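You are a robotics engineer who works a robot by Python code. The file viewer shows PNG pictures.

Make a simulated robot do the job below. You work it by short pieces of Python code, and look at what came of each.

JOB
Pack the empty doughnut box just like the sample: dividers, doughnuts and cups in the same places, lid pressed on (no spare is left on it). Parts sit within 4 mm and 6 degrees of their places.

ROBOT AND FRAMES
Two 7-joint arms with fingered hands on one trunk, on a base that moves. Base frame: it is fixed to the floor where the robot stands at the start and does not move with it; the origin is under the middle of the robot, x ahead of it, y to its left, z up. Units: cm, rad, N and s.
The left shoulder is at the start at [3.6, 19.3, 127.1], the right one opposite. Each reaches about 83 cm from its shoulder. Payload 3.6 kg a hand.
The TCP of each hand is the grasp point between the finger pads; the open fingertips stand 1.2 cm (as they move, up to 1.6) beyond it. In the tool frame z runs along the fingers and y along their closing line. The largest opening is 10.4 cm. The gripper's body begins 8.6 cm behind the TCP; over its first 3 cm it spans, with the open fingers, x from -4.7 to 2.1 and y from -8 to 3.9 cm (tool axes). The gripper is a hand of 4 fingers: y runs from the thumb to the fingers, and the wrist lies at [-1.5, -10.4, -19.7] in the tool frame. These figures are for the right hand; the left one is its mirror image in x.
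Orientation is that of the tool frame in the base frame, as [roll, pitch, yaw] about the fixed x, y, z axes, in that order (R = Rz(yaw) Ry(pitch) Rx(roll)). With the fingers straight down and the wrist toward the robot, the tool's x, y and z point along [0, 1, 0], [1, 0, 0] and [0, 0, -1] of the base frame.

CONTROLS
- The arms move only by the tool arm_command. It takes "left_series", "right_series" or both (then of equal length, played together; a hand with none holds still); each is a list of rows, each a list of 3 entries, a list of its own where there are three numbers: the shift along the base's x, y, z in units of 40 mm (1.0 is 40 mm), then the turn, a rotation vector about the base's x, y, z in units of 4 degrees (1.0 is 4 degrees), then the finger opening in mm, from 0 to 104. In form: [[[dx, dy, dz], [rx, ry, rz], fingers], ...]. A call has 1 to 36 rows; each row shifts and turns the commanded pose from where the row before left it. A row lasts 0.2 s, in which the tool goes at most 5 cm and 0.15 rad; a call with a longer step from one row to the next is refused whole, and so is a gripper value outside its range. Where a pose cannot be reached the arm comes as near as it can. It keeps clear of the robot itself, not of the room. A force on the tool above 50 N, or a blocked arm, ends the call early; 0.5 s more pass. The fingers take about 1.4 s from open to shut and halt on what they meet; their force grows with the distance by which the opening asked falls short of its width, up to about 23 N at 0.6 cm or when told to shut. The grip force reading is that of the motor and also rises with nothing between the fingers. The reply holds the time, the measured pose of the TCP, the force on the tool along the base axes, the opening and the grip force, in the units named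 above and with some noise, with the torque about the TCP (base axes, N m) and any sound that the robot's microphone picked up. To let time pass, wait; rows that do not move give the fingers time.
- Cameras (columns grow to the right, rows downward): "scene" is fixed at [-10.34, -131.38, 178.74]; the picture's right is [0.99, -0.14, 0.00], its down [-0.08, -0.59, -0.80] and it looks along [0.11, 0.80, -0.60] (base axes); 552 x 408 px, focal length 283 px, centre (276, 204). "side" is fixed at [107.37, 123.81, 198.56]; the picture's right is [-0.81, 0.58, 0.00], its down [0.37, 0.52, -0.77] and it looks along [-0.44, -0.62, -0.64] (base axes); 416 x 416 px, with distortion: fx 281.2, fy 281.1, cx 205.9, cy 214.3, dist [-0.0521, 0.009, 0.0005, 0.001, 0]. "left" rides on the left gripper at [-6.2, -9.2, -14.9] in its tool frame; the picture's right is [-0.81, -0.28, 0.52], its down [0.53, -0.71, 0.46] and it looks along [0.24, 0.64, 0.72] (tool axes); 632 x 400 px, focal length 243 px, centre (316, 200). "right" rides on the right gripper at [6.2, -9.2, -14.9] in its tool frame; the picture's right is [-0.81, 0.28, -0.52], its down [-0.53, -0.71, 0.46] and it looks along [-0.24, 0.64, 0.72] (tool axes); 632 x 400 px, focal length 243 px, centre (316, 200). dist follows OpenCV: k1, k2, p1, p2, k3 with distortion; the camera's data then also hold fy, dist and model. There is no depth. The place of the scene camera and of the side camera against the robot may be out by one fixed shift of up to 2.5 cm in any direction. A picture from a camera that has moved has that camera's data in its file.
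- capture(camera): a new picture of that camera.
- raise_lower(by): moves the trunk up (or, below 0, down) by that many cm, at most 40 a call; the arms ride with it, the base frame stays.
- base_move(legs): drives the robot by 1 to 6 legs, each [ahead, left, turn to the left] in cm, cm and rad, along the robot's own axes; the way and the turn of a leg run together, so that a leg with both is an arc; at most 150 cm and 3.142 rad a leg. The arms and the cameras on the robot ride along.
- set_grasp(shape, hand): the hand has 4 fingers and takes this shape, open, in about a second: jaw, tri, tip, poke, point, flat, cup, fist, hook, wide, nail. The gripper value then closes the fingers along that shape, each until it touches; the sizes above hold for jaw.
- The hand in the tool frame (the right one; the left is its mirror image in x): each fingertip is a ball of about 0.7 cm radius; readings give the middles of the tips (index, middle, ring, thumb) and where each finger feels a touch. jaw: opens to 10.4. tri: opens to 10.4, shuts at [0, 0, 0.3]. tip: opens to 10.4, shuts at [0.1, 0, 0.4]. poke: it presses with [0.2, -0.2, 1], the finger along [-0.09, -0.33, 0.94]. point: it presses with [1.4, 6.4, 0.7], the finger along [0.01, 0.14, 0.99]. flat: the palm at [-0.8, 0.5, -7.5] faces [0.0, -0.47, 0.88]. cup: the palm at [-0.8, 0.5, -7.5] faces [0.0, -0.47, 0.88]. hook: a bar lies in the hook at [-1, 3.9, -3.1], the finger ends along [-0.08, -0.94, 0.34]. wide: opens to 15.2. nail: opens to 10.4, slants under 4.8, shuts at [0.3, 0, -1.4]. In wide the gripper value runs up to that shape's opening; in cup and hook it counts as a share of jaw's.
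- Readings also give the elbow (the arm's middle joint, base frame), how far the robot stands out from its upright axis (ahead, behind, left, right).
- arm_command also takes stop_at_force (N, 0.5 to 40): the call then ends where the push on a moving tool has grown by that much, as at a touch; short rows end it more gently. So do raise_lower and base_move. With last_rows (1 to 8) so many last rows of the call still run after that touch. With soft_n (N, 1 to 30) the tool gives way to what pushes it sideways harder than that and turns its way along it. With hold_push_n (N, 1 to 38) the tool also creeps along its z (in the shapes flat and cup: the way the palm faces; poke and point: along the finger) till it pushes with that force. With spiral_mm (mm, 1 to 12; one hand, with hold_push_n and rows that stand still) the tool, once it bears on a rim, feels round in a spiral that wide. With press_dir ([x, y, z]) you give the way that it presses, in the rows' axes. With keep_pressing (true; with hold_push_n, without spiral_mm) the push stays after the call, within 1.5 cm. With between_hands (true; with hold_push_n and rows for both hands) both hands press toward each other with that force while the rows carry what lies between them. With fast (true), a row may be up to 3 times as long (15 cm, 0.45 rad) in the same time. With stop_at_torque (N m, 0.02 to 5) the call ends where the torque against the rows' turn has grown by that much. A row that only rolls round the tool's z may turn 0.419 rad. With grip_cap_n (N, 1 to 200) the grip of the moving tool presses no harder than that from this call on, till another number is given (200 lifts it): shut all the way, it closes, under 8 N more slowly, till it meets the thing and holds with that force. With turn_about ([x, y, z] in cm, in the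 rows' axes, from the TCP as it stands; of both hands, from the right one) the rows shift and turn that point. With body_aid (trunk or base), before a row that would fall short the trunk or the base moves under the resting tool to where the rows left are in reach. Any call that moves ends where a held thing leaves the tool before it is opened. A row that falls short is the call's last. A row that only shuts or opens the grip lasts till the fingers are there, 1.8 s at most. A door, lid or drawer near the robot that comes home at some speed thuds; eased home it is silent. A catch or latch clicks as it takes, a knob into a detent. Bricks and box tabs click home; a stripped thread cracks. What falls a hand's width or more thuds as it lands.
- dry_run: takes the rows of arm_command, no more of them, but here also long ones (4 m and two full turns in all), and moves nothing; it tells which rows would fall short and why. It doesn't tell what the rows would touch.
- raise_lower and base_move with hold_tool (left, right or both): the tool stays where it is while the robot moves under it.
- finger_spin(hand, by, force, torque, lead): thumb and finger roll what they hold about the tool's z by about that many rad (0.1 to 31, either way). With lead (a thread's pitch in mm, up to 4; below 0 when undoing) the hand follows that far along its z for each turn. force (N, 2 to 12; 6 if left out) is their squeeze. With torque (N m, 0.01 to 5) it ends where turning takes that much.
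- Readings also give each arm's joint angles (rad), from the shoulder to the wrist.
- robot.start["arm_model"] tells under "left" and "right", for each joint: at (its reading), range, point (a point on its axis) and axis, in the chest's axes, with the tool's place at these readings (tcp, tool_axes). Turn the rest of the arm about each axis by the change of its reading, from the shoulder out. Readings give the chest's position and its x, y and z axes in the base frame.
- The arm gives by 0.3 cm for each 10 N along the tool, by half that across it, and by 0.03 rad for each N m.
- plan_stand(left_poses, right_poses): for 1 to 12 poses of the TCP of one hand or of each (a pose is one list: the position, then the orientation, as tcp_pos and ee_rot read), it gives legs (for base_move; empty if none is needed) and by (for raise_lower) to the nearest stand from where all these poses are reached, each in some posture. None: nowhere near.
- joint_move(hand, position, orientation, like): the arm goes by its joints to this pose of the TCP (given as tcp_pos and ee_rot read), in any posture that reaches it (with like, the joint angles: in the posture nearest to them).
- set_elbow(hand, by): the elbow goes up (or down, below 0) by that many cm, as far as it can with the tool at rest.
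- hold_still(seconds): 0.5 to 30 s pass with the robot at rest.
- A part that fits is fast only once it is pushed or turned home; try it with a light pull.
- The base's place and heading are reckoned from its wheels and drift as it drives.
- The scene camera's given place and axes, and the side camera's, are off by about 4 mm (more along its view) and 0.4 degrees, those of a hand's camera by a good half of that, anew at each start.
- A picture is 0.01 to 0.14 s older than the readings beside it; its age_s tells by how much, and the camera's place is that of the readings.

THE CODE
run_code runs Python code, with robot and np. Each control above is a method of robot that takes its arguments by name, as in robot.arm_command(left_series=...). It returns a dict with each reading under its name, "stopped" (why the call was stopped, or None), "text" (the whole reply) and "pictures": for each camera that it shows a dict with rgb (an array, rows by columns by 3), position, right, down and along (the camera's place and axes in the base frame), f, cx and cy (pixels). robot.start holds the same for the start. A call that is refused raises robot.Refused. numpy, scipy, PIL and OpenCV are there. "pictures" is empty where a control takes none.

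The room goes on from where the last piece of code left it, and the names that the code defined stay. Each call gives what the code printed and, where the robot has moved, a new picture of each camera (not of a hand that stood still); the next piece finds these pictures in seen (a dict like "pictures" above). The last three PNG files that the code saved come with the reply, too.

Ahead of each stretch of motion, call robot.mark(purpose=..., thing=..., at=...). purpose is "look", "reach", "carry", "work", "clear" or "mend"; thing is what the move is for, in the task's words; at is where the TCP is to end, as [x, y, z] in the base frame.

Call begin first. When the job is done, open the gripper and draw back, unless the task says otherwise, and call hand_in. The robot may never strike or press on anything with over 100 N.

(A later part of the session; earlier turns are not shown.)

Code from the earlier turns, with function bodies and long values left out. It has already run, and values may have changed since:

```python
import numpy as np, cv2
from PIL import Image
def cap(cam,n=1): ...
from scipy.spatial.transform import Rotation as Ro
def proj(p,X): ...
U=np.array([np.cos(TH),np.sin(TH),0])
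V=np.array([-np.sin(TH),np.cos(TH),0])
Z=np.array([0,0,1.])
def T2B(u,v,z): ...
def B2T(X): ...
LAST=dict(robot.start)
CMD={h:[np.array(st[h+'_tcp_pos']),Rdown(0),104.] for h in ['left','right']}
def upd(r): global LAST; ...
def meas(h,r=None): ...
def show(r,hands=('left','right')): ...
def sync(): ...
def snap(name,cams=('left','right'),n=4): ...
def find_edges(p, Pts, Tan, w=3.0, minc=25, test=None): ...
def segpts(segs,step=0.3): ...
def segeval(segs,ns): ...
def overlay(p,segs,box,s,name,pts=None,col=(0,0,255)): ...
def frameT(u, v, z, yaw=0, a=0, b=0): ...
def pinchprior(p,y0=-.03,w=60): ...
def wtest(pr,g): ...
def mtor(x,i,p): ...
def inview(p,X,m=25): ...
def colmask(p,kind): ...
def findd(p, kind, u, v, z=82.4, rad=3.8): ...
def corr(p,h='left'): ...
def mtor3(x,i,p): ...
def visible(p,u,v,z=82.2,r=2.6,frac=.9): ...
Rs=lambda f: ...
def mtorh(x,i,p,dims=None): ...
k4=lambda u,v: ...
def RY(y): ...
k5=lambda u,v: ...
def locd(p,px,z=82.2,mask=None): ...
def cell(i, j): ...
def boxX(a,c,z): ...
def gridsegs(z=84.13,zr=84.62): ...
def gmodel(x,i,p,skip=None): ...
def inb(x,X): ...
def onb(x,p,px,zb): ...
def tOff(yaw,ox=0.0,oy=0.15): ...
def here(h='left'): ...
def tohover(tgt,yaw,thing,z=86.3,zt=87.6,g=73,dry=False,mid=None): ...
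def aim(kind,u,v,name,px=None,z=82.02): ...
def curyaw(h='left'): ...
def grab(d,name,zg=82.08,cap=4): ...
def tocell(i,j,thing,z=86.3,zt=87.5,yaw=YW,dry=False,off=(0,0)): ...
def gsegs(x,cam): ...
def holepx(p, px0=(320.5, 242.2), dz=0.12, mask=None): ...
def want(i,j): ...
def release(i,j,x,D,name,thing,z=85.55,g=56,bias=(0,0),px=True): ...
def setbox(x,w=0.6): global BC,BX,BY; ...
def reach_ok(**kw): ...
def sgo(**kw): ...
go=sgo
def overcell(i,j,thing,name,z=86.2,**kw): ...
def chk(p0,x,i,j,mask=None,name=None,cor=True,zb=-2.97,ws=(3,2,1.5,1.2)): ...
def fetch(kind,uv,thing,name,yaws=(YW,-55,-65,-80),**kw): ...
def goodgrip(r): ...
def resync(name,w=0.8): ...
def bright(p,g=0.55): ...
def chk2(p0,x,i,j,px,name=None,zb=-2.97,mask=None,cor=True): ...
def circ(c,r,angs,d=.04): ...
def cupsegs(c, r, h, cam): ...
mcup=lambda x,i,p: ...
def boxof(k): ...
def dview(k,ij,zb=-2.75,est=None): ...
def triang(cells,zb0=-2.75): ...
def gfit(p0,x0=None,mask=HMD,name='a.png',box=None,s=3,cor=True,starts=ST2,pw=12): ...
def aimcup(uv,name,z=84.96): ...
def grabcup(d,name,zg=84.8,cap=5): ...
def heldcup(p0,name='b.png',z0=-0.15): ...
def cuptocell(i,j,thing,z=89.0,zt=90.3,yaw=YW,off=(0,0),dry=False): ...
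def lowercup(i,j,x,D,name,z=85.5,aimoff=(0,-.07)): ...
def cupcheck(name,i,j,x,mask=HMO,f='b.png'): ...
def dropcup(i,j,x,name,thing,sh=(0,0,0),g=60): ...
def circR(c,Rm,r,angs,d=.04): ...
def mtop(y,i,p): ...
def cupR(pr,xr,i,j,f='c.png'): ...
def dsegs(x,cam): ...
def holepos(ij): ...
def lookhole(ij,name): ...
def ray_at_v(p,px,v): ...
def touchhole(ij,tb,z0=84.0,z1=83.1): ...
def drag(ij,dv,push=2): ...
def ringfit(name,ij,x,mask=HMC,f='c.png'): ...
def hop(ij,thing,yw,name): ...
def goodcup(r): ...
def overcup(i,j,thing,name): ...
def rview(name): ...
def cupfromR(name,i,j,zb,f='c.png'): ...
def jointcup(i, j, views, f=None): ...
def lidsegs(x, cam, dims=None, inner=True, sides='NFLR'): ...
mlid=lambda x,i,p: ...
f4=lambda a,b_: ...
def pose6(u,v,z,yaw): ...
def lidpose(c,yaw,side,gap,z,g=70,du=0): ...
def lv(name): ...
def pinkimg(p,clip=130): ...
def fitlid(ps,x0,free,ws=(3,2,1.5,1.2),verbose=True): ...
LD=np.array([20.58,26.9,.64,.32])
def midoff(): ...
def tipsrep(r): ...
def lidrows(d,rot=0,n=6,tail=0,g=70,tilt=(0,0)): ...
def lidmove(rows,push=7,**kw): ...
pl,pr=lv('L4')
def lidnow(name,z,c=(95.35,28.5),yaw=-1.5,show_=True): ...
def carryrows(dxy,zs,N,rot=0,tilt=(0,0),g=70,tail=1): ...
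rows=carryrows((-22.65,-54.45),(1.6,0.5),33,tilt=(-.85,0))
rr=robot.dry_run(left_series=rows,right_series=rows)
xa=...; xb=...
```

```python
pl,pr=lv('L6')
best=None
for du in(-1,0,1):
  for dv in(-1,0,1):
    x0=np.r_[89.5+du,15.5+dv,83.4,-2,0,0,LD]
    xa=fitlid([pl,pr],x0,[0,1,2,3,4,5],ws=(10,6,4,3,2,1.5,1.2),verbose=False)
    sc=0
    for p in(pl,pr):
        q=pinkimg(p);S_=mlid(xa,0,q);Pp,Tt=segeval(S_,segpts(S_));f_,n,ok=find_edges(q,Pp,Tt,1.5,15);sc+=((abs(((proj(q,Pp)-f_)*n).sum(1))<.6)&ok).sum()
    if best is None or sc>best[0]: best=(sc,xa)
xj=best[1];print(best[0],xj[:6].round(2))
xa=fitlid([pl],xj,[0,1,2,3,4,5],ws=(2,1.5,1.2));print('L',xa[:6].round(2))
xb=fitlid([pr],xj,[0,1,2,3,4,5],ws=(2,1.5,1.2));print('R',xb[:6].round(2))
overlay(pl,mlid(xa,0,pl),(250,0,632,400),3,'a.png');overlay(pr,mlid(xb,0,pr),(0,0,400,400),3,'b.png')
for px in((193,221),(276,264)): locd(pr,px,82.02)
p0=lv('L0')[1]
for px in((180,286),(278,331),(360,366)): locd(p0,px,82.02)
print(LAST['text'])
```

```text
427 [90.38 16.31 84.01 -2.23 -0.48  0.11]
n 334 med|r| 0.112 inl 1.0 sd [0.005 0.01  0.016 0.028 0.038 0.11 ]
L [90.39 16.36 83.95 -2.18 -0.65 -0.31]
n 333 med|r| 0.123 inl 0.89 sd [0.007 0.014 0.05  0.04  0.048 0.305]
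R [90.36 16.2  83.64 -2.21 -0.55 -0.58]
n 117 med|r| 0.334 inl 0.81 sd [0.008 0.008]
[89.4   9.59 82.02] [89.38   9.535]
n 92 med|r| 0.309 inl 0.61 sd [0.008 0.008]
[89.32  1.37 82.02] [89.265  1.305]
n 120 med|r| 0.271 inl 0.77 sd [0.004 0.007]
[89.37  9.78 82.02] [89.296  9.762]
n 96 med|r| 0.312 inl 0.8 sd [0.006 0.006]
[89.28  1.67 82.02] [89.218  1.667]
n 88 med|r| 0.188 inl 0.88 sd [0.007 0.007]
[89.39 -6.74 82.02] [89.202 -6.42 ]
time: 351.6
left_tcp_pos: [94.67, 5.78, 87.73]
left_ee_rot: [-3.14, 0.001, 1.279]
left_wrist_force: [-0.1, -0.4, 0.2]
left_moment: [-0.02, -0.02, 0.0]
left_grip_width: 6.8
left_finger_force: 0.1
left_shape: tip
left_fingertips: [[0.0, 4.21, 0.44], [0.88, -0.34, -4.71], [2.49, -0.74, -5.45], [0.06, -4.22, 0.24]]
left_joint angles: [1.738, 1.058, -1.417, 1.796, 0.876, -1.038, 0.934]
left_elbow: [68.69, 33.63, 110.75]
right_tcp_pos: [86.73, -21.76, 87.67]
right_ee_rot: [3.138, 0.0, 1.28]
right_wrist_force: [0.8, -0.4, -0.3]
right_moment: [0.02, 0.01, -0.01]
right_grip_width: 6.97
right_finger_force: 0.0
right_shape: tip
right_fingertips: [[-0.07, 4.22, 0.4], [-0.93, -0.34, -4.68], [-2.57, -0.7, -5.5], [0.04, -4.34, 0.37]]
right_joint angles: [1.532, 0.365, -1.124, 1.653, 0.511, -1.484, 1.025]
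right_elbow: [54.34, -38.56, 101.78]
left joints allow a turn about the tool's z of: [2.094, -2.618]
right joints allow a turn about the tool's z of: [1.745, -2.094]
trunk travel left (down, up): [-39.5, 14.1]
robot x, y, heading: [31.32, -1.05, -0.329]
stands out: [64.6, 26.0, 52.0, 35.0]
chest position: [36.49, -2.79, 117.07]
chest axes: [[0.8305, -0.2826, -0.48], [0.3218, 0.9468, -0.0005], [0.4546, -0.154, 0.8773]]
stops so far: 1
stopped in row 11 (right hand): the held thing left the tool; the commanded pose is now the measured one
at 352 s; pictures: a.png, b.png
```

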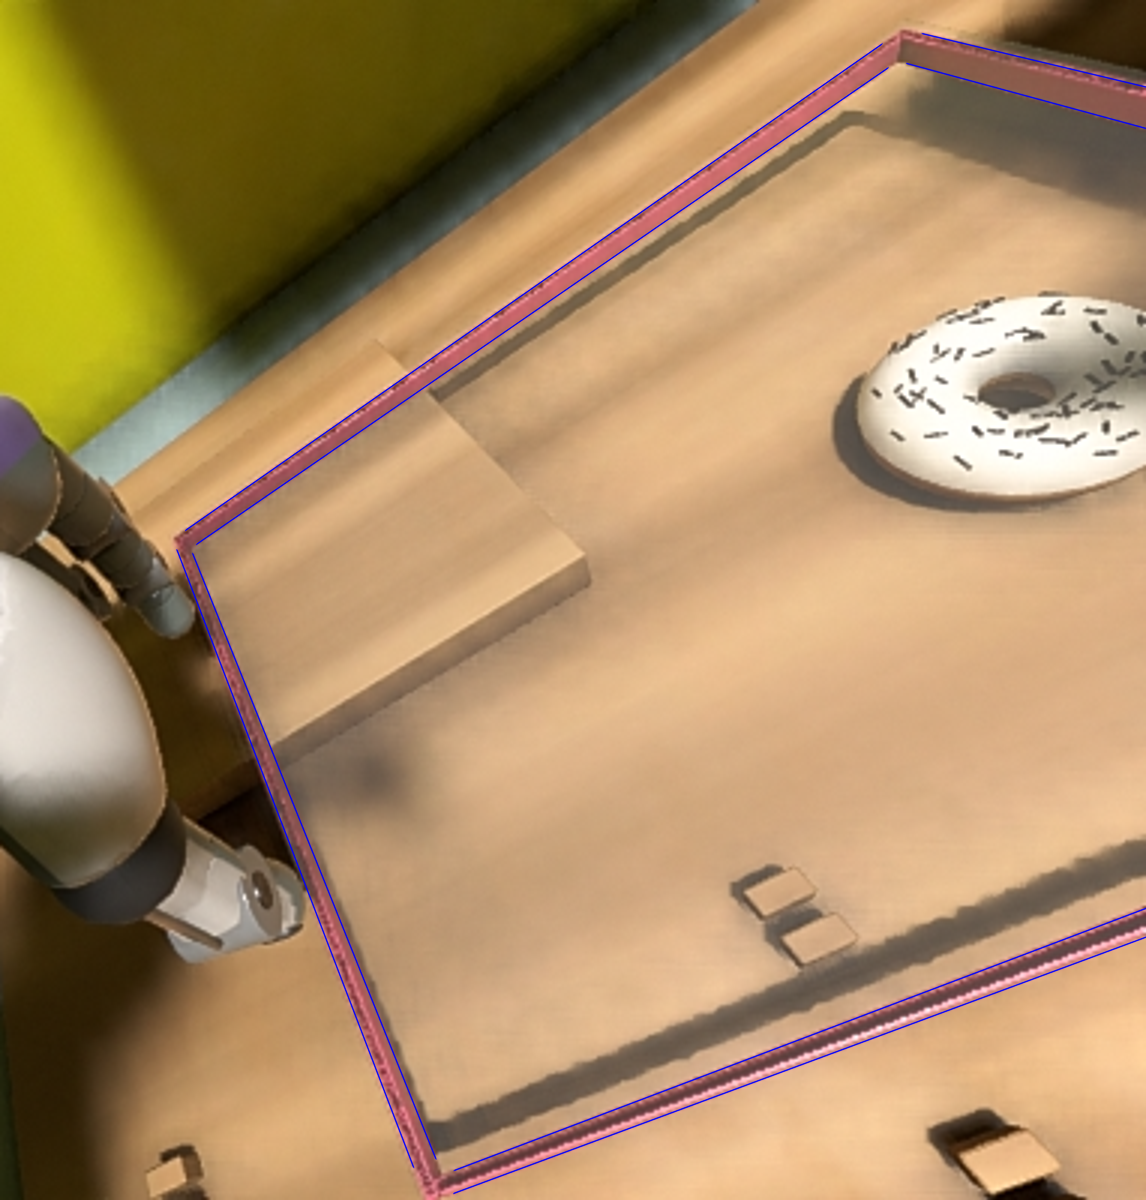

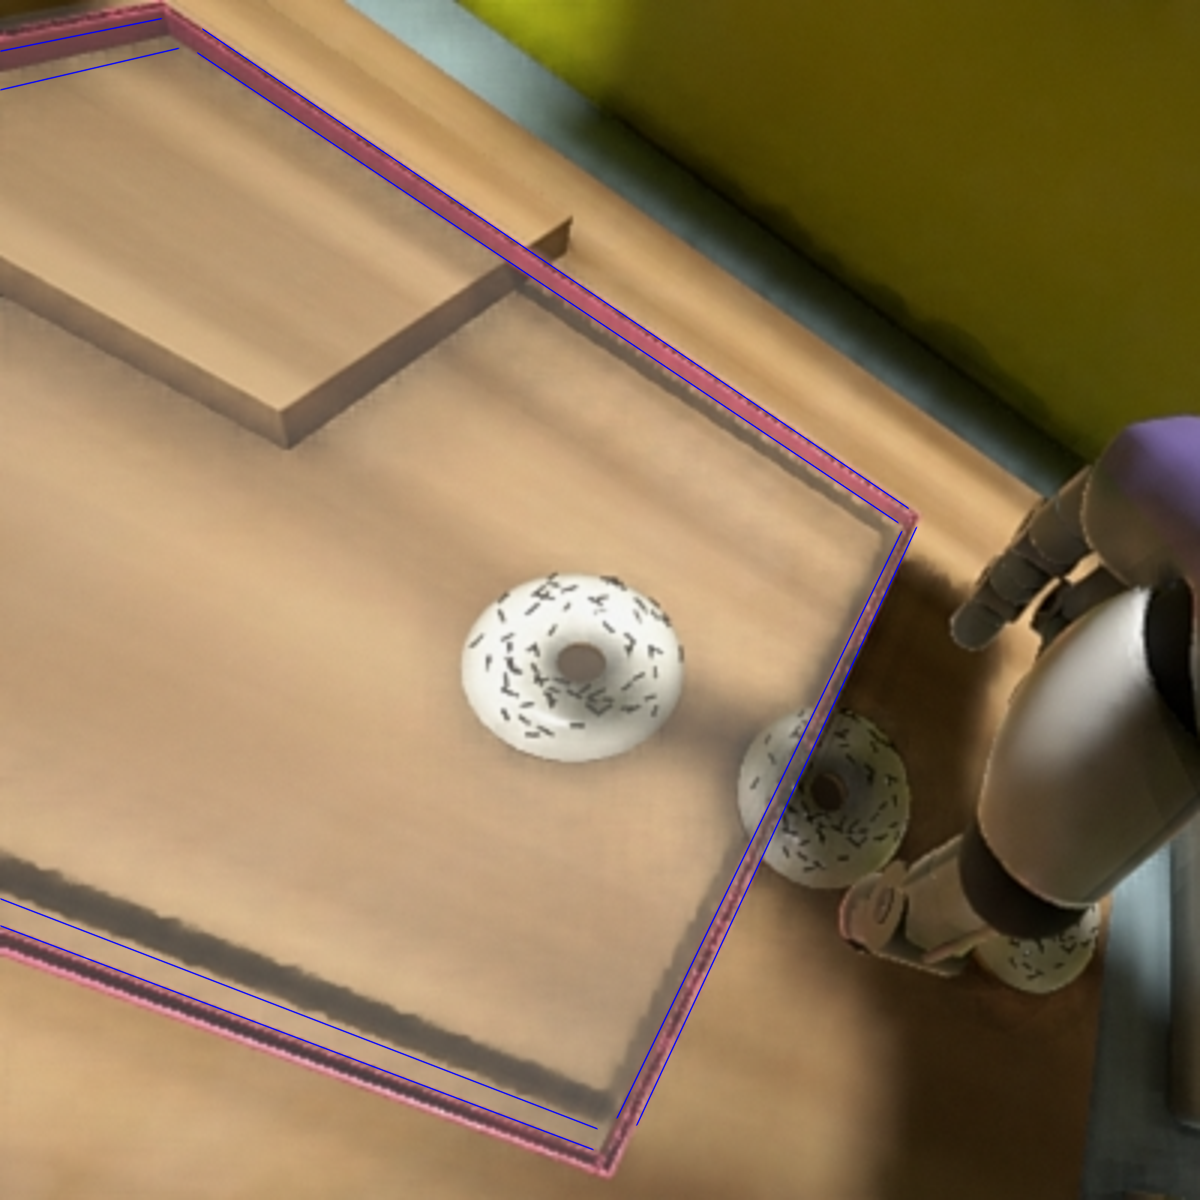

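```python
import inspect
sync()
o=snap('rg0',n=2)
pl,pr=lv('rg0')
Image.fromarray(o['left']['rgb']).resize((1264,800),Image.LANCZOS).save('a.png')
Image.fromarray(o['right']['rgb']).resize((1264,800),Image.LANCZOS).save('b.png')
s=cap('scene',2); sd=cap('side',2)
im=Image.new('RGB',(1104+832,832));im.paste(Image.fromarray(s['rgb']).resize((1104,816),Image.LANCZOS),(0,0));im.paste(Image.fromarray(sd['rgb']).resize((832,832),Image.LANCZOS),(1104,0));im.save('c.png')
print(LAST['text'])
```

```text
time: 351.6
left_tcp_pos: [94.67, 5.78, 87.73]
left_ee_rot: [-3.14, 0.001, 1.279]
left_wrist_force: [-0.1, -0.4, 0.2]
left_moment: [-0.02, -0.02, 0.0]
left_grip_width: 6.8
left_finger_force: 0.1
left_shape: tip
left_fingertips: [[0.0, 4.21, 0.44], [0.88, -0.34, -4.71], [2.49, -0.74, -5.45], [0.06, -4.22, 0.24]]
left_joint angles: [1.738, 1.058, -1.417, 1.796, 0.876, -1.038, 0.934]
left_elbow: [68.69, 33.63, 110.75]
right_tcp_pos: [86.73, -21.76, 87.67]
right_ee_rot: [3.138, 0.0, 1.28]
right_wrist_force: [0.8, -0.4, -0.3]
right_moment: [0.02, 0.01, -0.01]
right_grip_width: 6.97
right_finger_force: 0.0
right_shape: tip
right_fingertips: [[-0.07, 4.22, 0.4], [-0.93, -0.34, -4.68], [-2.57, -0.7, -5.5], [0.04, -4.34, 0.37]]
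right_joint angles: [1.532, 0.365, -1.124, 1.653, 0.511, -1.484, 1.025]
right_elbow: [54.34, -38.56, 101.78]
left joints allow a turn about the tool's z of: [2.094, -2.618]
right joints allow a turn about the tool's z of: [1.745, -2.094]
trunk travel left (down, up): [-39.5, 14.1]
robot x, y, heading: [31.32, -1.05, -0.329]
stands out: [64.6, 26.0, 52.0, 35.0]
chest position: [36.49, -2.79, 117.07]
chest axes: [[0.8305, -0.2826, -0.48], [0.3218, 0.9468, -0.0005], [0.4546, -0.154, 0.8773]]
stops so far: 1
stopped in row 11 (right hand): the held thing left the tool; the commanded pose is now the measured one
at 352 s; pictures: a.png, b.png, c.png
```

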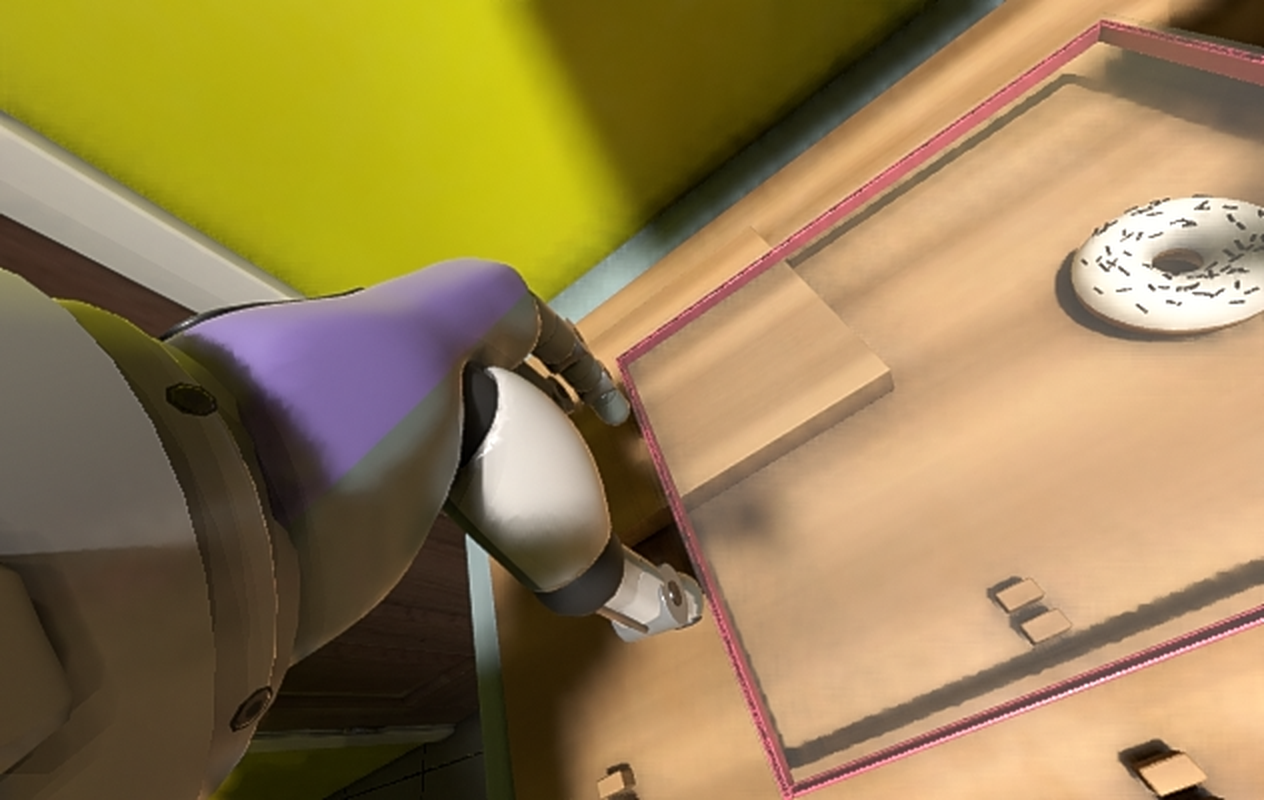

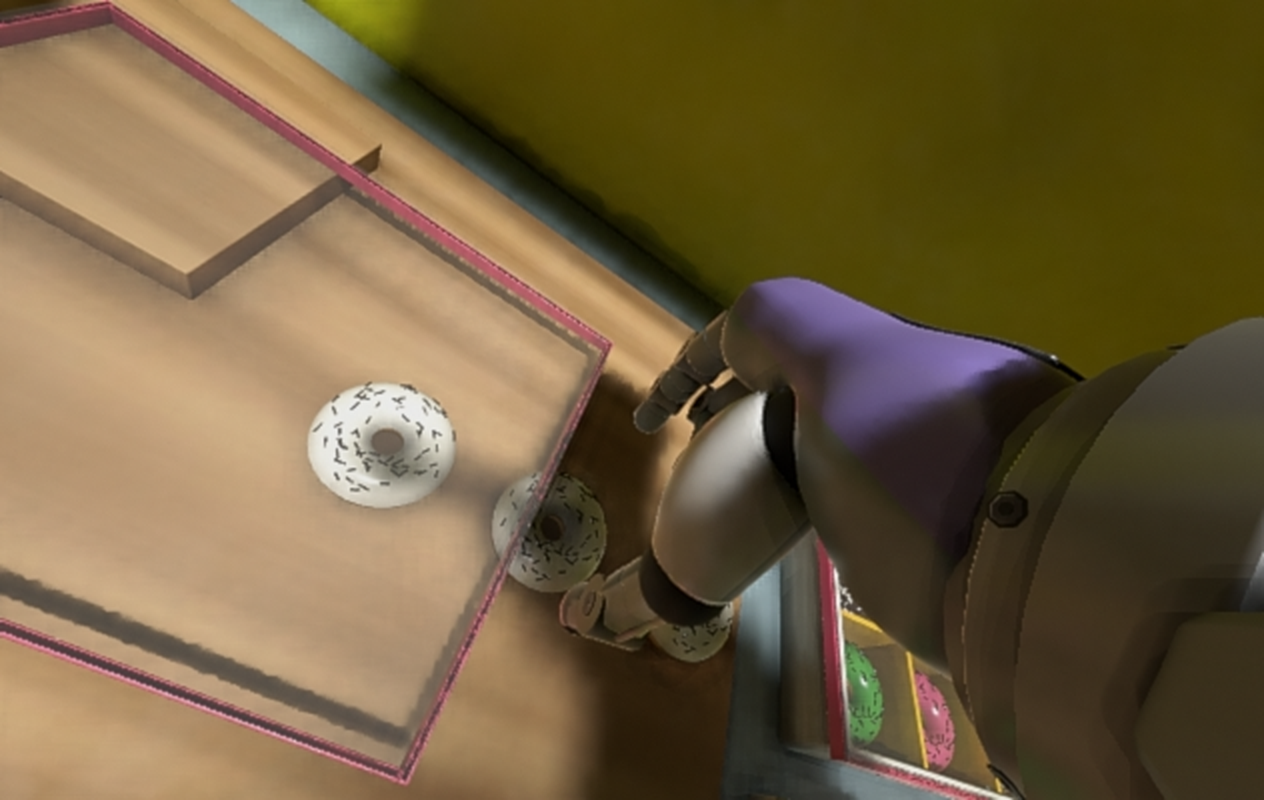

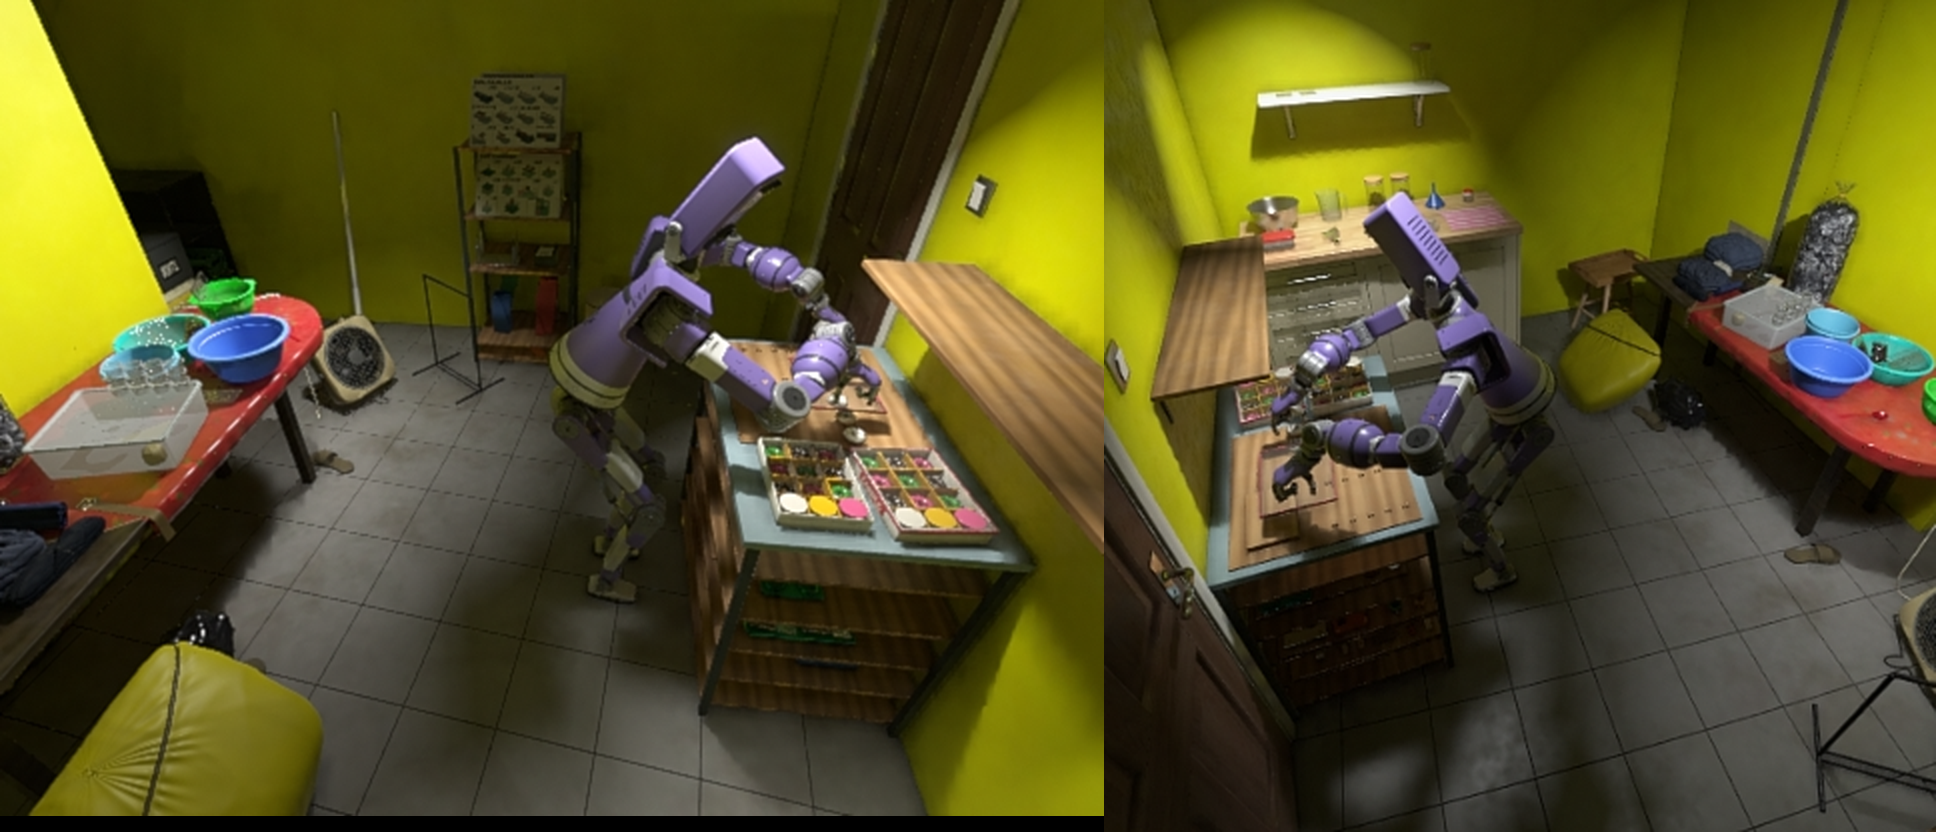

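```python
x0=np.r_[90.38,16.3,83.95,-2.2,-0.55,0,LD]
xl=fitlid([pl],x0,[0,1,2,3,4,5]);print('L',xl[:6].round(2))
xr=fitlid([pr],x0,[0,1,2,3,4,5]);print('R',xr[:6].round(2))
xb=fitlid([pl,pr],x0,[0,1,2,3,4,5]);print('both',xb[:6].round(2))
o_,R_=frameT(*xb[:6])
for a,c in((-6,13.45),(6,13.45),(-6,-13.45),(6,-13.45)): print(a,c,B2T(o_+R_@np.array([a,c,-.64])).round(2))
TIPS={'left':(np.array([0,5.8,.3]),np.array([0,-6.0,.2])),'right':(np.array([0,5.8,.3]),np.array([0,-6.0,.2]))}
def sidepose(h,c,yaw,gap,zi,zt,roll=20,du=0,g=104):
    side=1 if h=='left' else -1;y=np.radians(yaw)
    eu=np.cos(y)*U+np.sin(y)*V;ev=-np.sin(y)*U+np.cos(y)*V
    a,b=TIPS[h];L=np.linalg.norm(a-b)
    R=Ro.from_rotvec(eu*np.radians(-side*roll)).as_matrix()@RY(yaw)
    s=(zi-zt)/L;d=eu*np.sqrt(1-s*s)+Z*s;d0=R@(a-b)/L
    ax=np.cross(d0,d);R=Ro.from_rotvec(ax).as_matrix()@R
    mid=T2B(c[0],c[1],(zi+zt)/2)+ev*side*(13.45+.7+gap)+eu*du
    return (mid-R@(a+b)/2,R,g)
c=xb[:2];yw=xb[3]
wl=[sidepose('left',c,yw,1.0,86.6,86.2,roll=10),sidepose('left',c,yw,.7,84.6,84.1)]
wr=[sidepose('right',c,yw,1.0,86.4,86.4,roll=10),sidepose('right',c,yw,.7,84.1,84.1)]
for w in wl+wr: print(B2T(w[0]).round(2),B2T(w[1][:,2]).round(3))
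r=go(left=wl,right=wr,dry=True)
r=go(left=wl+[sidepose('left',c,yw,-.3,83.7,83.2),sidepose('left',c,yw,-.3,88.7,88.2)],right=wr+[sidepose('right',c,yw,-.3,83.2,83.2),sidepose('right',c,yw,-.3,88.2,88.2)],dry=True);print(r['text'])
```

```text
n 334 med|r| 0.111 inl 1.0 sd [0.005 0.009 0.015 0.028 0.037 0.104]
L [90.39 16.36 83.95 -2.18 -0.65 -0.31]
n 337 med|r| 0.122 inl 0.9 sd [0.007 0.012 0.043 0.042 0.05  0.263]
R [90.37 16.23 83.73 -2.25 -0.59 -0.06]
n 675 med|r| 0.347 inl 0.69 sd [0.003 0.005 0.007 0.021 0.034 0.049]
both [90.38 16.31 84.01 -2.21 -0.5   0.08]
-6 13.45 [84.91 29.98 83.26]
6 13.45 [96.9  29.51 83.24]
-6 -13.45 [83.87  3.1  83.5 ]
6 -13.45 [95.86  2.64 83.48]
[91.06 31.49 86.65] [ 0.035 -0.175 -0.984]
[91.05 31.23 84.59] [ 0.035 -0.344 -0.938]
[89.89  1.13 86.65] [ 0.015  0.173 -0.985]
[89.9   1.38 84.34] [ 0.022  0.341 -0.94 ]
5 rows: every row is in reach
7 rows: every row is in reach
every row is in reach
left fingertips at the last pose, as now bent (base frame): [[99.8, 4.9, 88.5], [95.9, 8.8, 92.7], [96.1, 10.6, 92.9], [91.7, 7.3, 88.1]]
right fingertips at the last pose, as now bent (base frame): [[91.6, -21.6, 88.2], [86.4, -22.7, 92.6], [85.6, -24.3, 92.8], [83.5, -19.1, 88.2]]
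at 352 s; pictures: scene, side
```

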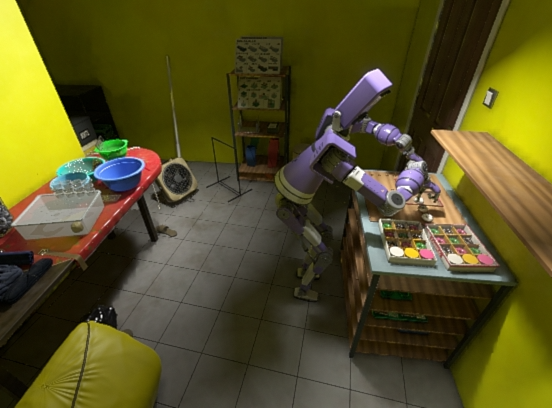

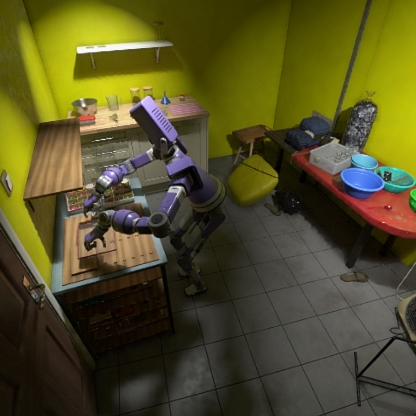

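```python
LC=np.array([90.38,16.31]);LY=-2.21
robot.mark(purpose='mend',thing='lid',at=[float(a) for a in wl[-1][0]])
r=go(left=wl,right=wr,vmax=1.0,wmax=0.07,tail=2)
tipsrep(r)
def tipsT(r,h):
    p,R=meas(h,r);t=np.array(r[h+'_fingertips']);return B2T(p+t@R.T)
for h in('left','right'): print(h,tipsT(r,h).round(2).tolist())
o=snap('rg1',n=1);pl,pr=lv('rg1')
xl=fitlid([pl],xb,[0,1,2,3,4,5]);print('L',xl[:6].round(2))
xr=fitlid([pr],xb,[0,1,2,3,4,5]);print('R',xr[:6].round(2))
xb2=fitlid([pl,pr],xb,[0,1,2,3,4,5]);print('both',xb2[:6].round(2))
overlay(pl,mlid(xl,0,pl),(150,0,632,400),3,'a.png');overlay(pr,mlid(xr,0,pr),(0,0,482,400),3,'b.png')
```

```text
t 353.7 stopped: None
  left T [91.08 31.19 84.49] yaw -1.98 zax [ 0.041 -0.344 -0.938] F [-0.8 -0.5  0.2] M [-0.02  0.01 -0.01] w 9.23 gf 0.0
  right T [89.95  1.14 84.3 ] yaw -2.40 zax [ 0.022  0.343 -0.939] F [ 0.5 -0.2  0. ] M [ 0.01 -0.03 -0.01] w 9.68 gf 0.1
  | left joints allow a turn about the tool's z of: [0.0, -2.618]
  | right joints allow a turn about the tool's z of: [2.094, -1.92]
  | stops so far: 1
  left tips [-0.01, 5.78, 0.13] [0.04, -5.88, 0.21]
  right tips [0.03, 5.77, 0.24] [0.02, -5.87, 0.23]
left [[96.85, 30.93, 84.69], [90.59, 33.64, 88.59], [90.25, 35.42, 88.71], [85.22, 31.35, 83.95]]
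right [[95.72, 1.01, 84.13], [89.47, -1.32, 88.37], [89.03, -3.13, 88.58], [84.09, 1.48, 84.04]]
n 289 med|r| 0.083 inl 0.95 sd [0.004 0.005 0.02  0.024 0.028 0.119]
L [90.37 16.23 83.65 -2.15 -0.58 -0.54]
n 386 med|r| 0.203 inl 0.89 sd [0.007 0.006 0.029 0.036 0.042 0.174]
R [90.33 16.18 84.07 -2.12 -0.34  1.85]
n 626 med|r| 0.212 inl 0.94 sd [0.002 0.004 0.018 0.014 0.03  0.119]
both [90.33 16.2  83.56 -2.39 -0.69 -1.06]
at 355 s; pictures: scene, right, left, side, a.png, b.png
```

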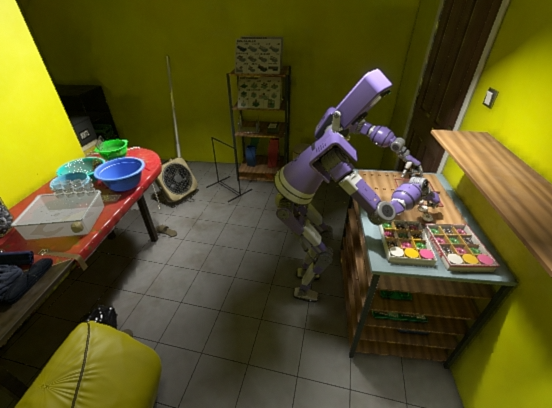

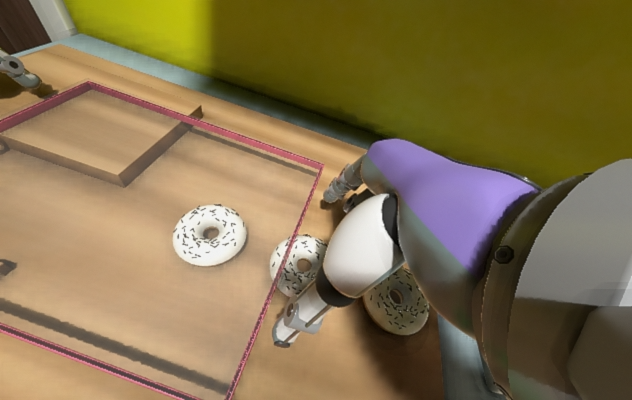

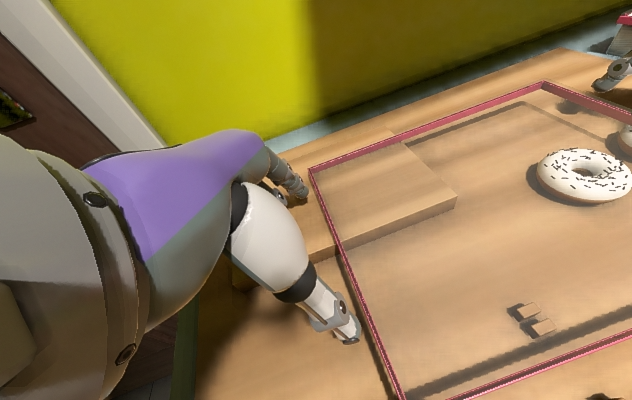

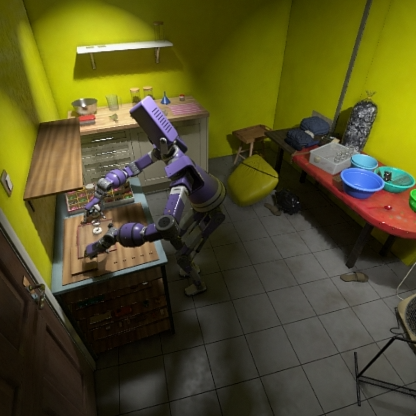

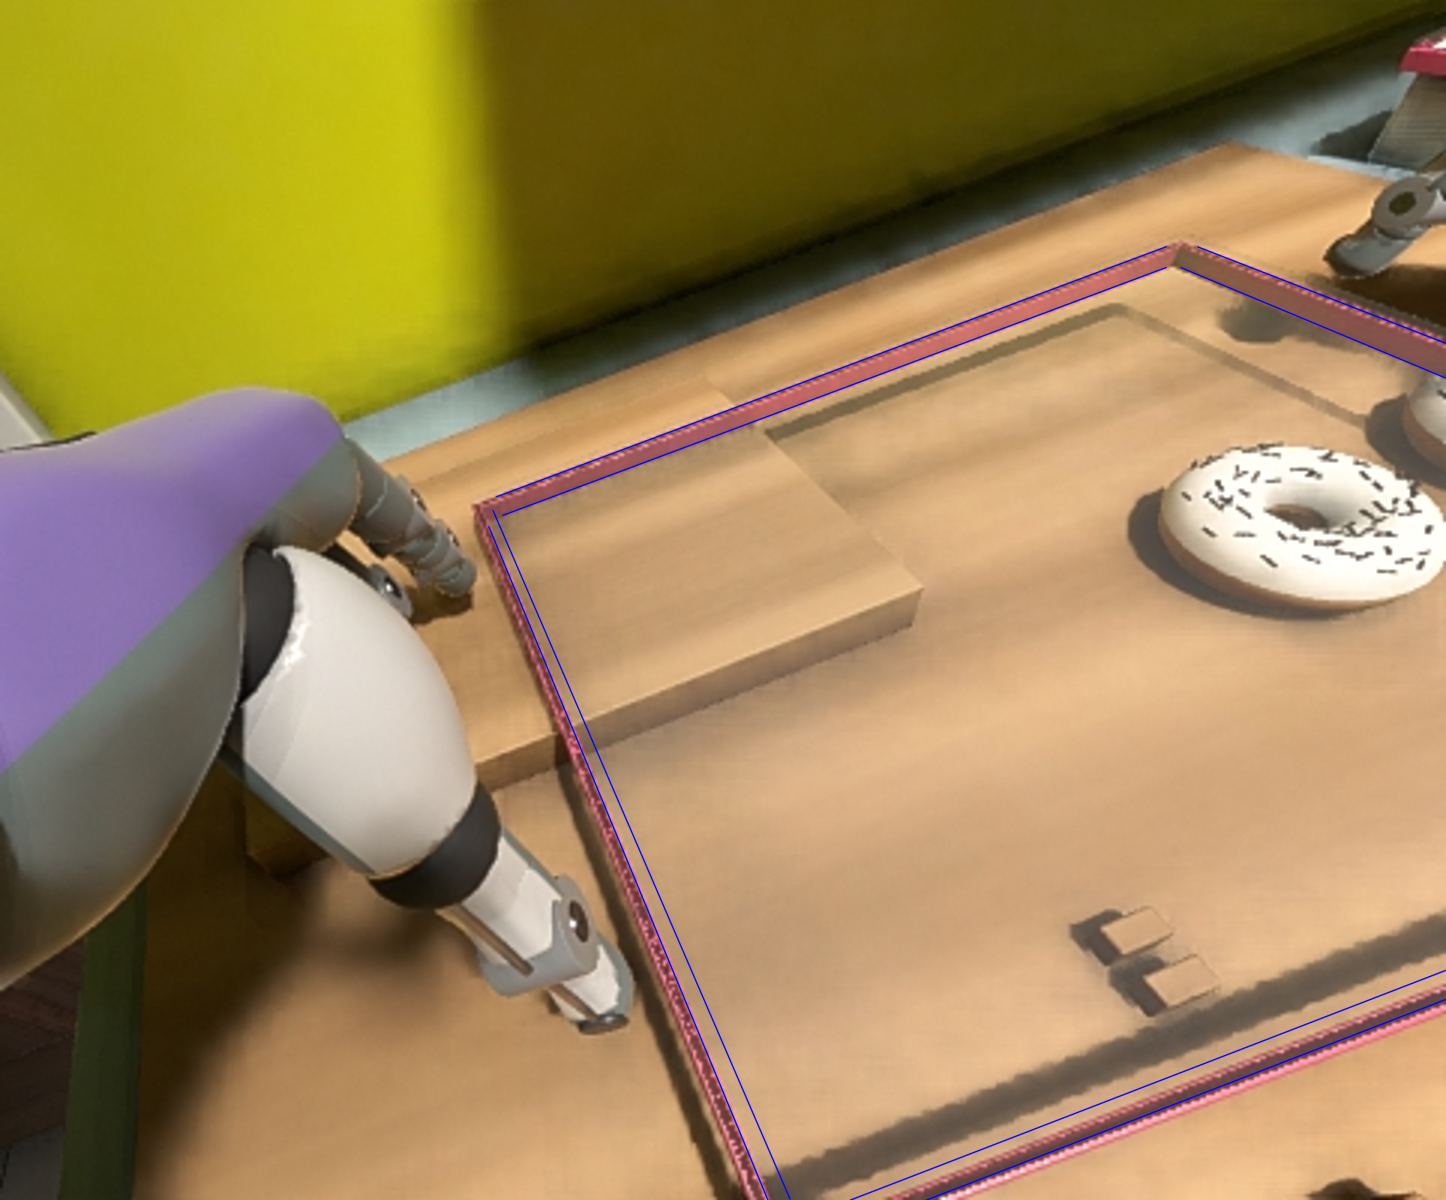

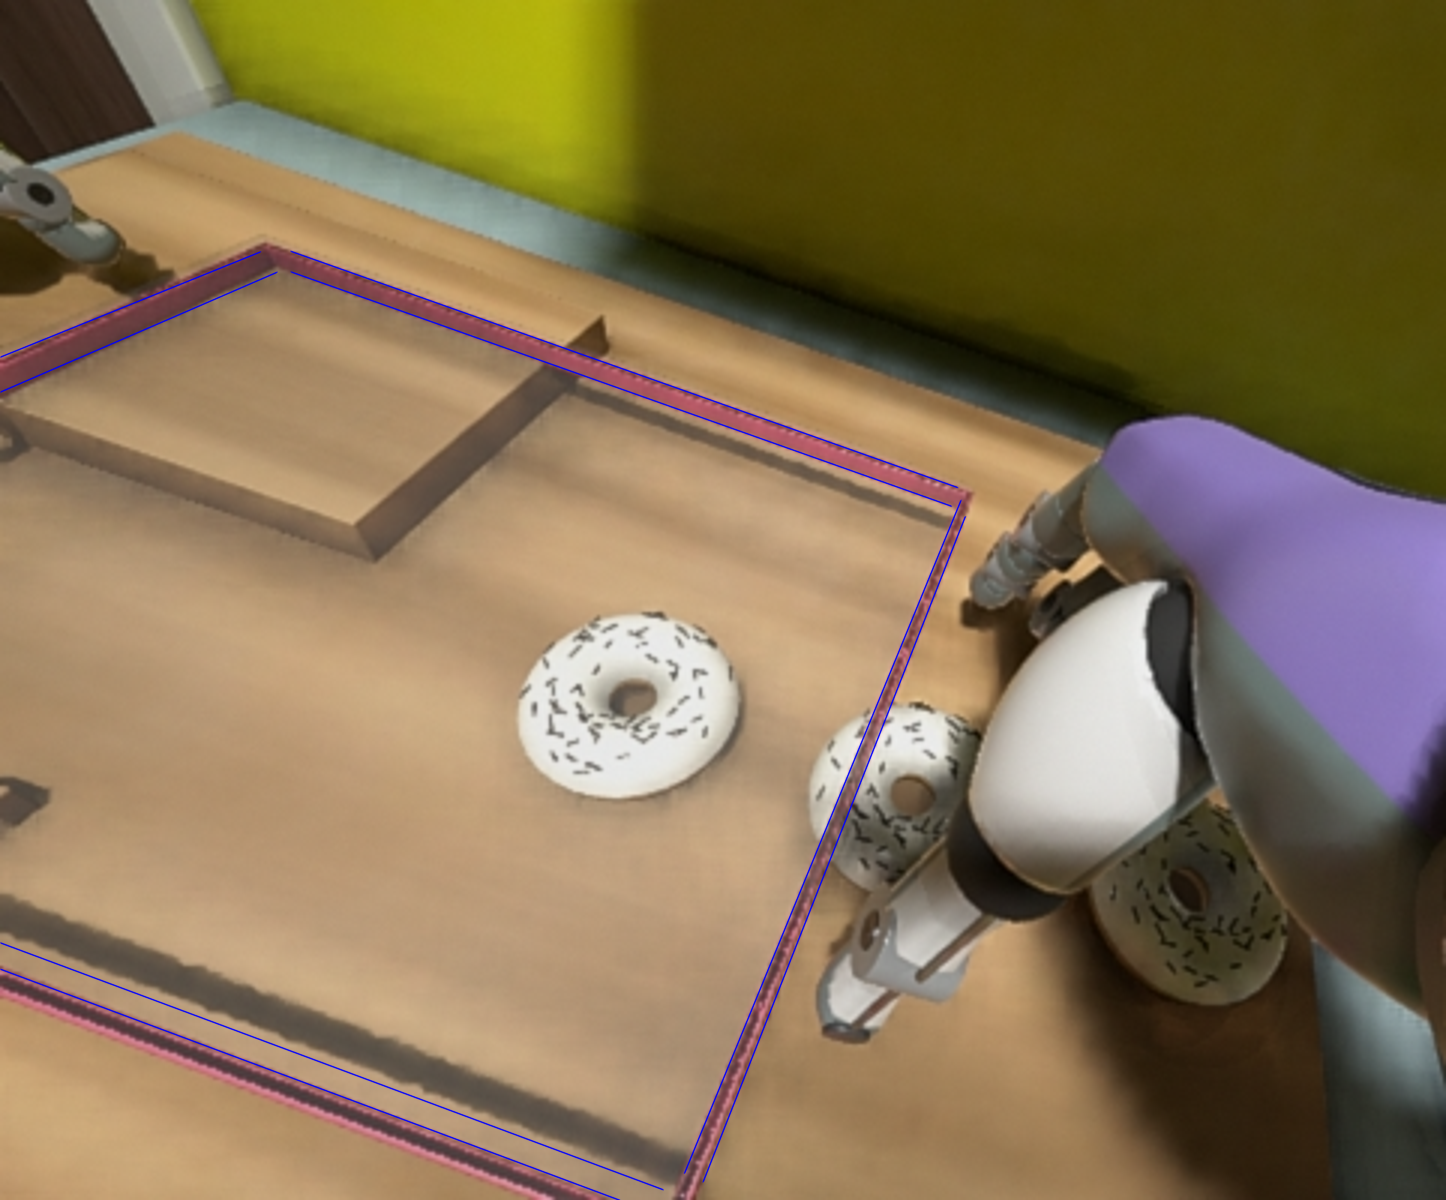

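```python
r=upd(robot.hold_still(seconds=0.5));show(r)
for h in('left','right'):
    print(h,'cmd',B2T(CMD[h][0]).round(2),'rot err',B2T(np.degrees(Ro.from_matrix(meas(h)[1]@CMD[h][1].T).as_rotvec())).round(2))
    print(' q',r[h+'_joint angles'],'elbow',B2T(r[h+'_elbow']).round(1));print(' tips',r[h+'_fingertips'],tipsT(r,h).round(2).tolist())
am=robot.start['arm_model'];print(am['left'].keys() if isinstance(am['left'],dict) else am['left'])
try:
    for h in('left','right'): print(h,[j['range'] for j in am[h]['joints']])
except Exception as e: print(e)
print(r['text'].split('trunk travel')[1])
o=snap('rg1',n=1);pl,pr=lv('rg1')
for nm,ps in(('L',[pl]),('R',[pr]),('both',[pl,pr])):
    for dz in(0,.3):
        x_=xb.copy();x_[2]+=dz
        x_=fitlid(ps,x_,[0,1,2,3,4,5],ws=(7,5,3,2,1.5,1.2));print(nm,x_[:6].round(2))
overlay(pl,mlid(xb,0,pl),(150,0,632,400),3,'a.png');overlay(pr,mlid(xb,0,pr),(0,0,482,400),3,'b.png')
```

```text
t 357.3 stopped: None
  left T [91.08 31.19 84.49] yaw -1.95 zax [ 0.04  -0.341 -0.939] F [-0.6  0.4 -0.6] M [0.02 0.01 0.01] w 9.23 gf 0.1
  right T [89.94  1.16 84.31] yaw -2.29 zax [ 0.024  0.342 -0.939] F [-0.3  0.2 -0.7] M [-0.02 -0.01  0.03] w 9.68 gf 0.1
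  | stops so far: 1
left cmd [91.05 31.23 84.59] rot err [ 0.15 -0.28  0.1 ]
 q [1.581, 1.155, -1.377, 1.625, 1.213, -0.564, 0.714] elbow [ 55.   51.5 109.6]
 tips [[-0.01, 5.78, 0.13], [0.88, -0.34, -4.71], [2.49, -0.74, -5.45], [0.04, -5.88, 0.21]] [[96.85, 30.94, 84.69], [90.6, 33.63, 88.6], [90.25, 35.41, 88.72], [85.22, 31.35, 83.96]]
right cmd [89.9   1.38 84.34] rot err [ 0.05 -0.17  0.09]
 q [1.342, 0.463, -0.986, 1.644, 0.595, -1.124, 1.044] elbow [ 58.2 -26.3  98. ]
 tips [[0.03, 5.77, 0.24], [-0.93, -0.34, -4.68], [-2.57, -0.7, -5.5], [0.02, -5.87, 0.23]] [[95.71, 1.04, 84.16], [89.46, -1.3, 88.38], [89.02, -3.11, 88.59], [84.08, 1.49, 84.04]]
dict_keys(['at', 'range', 'point', 'axis', 'slides', 'tcp', 'tool_axes'])
'joints'
 left (down, up): [-39.5, 14.1]
robot x, y, heading: [31.31, -1.07, -0.329]
stands out: [66.1, 26.0, 53.2, 38.6]
chest position: [36.48, -2.94, 117.1]
chest axes: [[0.8307, -0.2824, -0.4799], [0.3219, 0.9468, 0.0], [0.4543, -0.1545, 0.8773]]
stops so far: 1
n 336 med|r| 0.093 inl 0.97 sd [0.004 0.005 0.02  0.025 0.031 0.124]
L [90.23 16.59 83.87 -2.24 -0.69 -0.02]
n 223 med|r| 0.069 inl 0.99 sd [0.004 0.005 0.024 0.023 0.034 0.142]
L [90.27 16.66 84.95 -2.18 -0.58  1.07]
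n 387 med|r| 0.19 inl 0.88 sd [0.005 0.005 0.024 0.031 0.04  0.144]
R [90.33 16.19 84.09 -2.17 -0.37  1.97]
n 387 med|r| 0.19 inl 0.88 sd [0.005 0.005 0.024 0.031 0.04  0.144]
R [90.33 16.19 84.09 -2.17 -0.37  1.97]
n 702 med|r| 0.274 inl 0.85 sd [0.003 0.005 0.012 0.018 0.02  0.08 ]
both [90.26 16.23 83.91 -1.91 -0.21  0.52]
n 702 med|r| 0.274 inl 0.85 sd [0.003 0.005 0.012 0.018 0.02  0.08 ]
both [90.26 16.23 83.91 -1.91 -0.21  0.52]
at 358 s; pictures: scene, side, a.png, b.png
```

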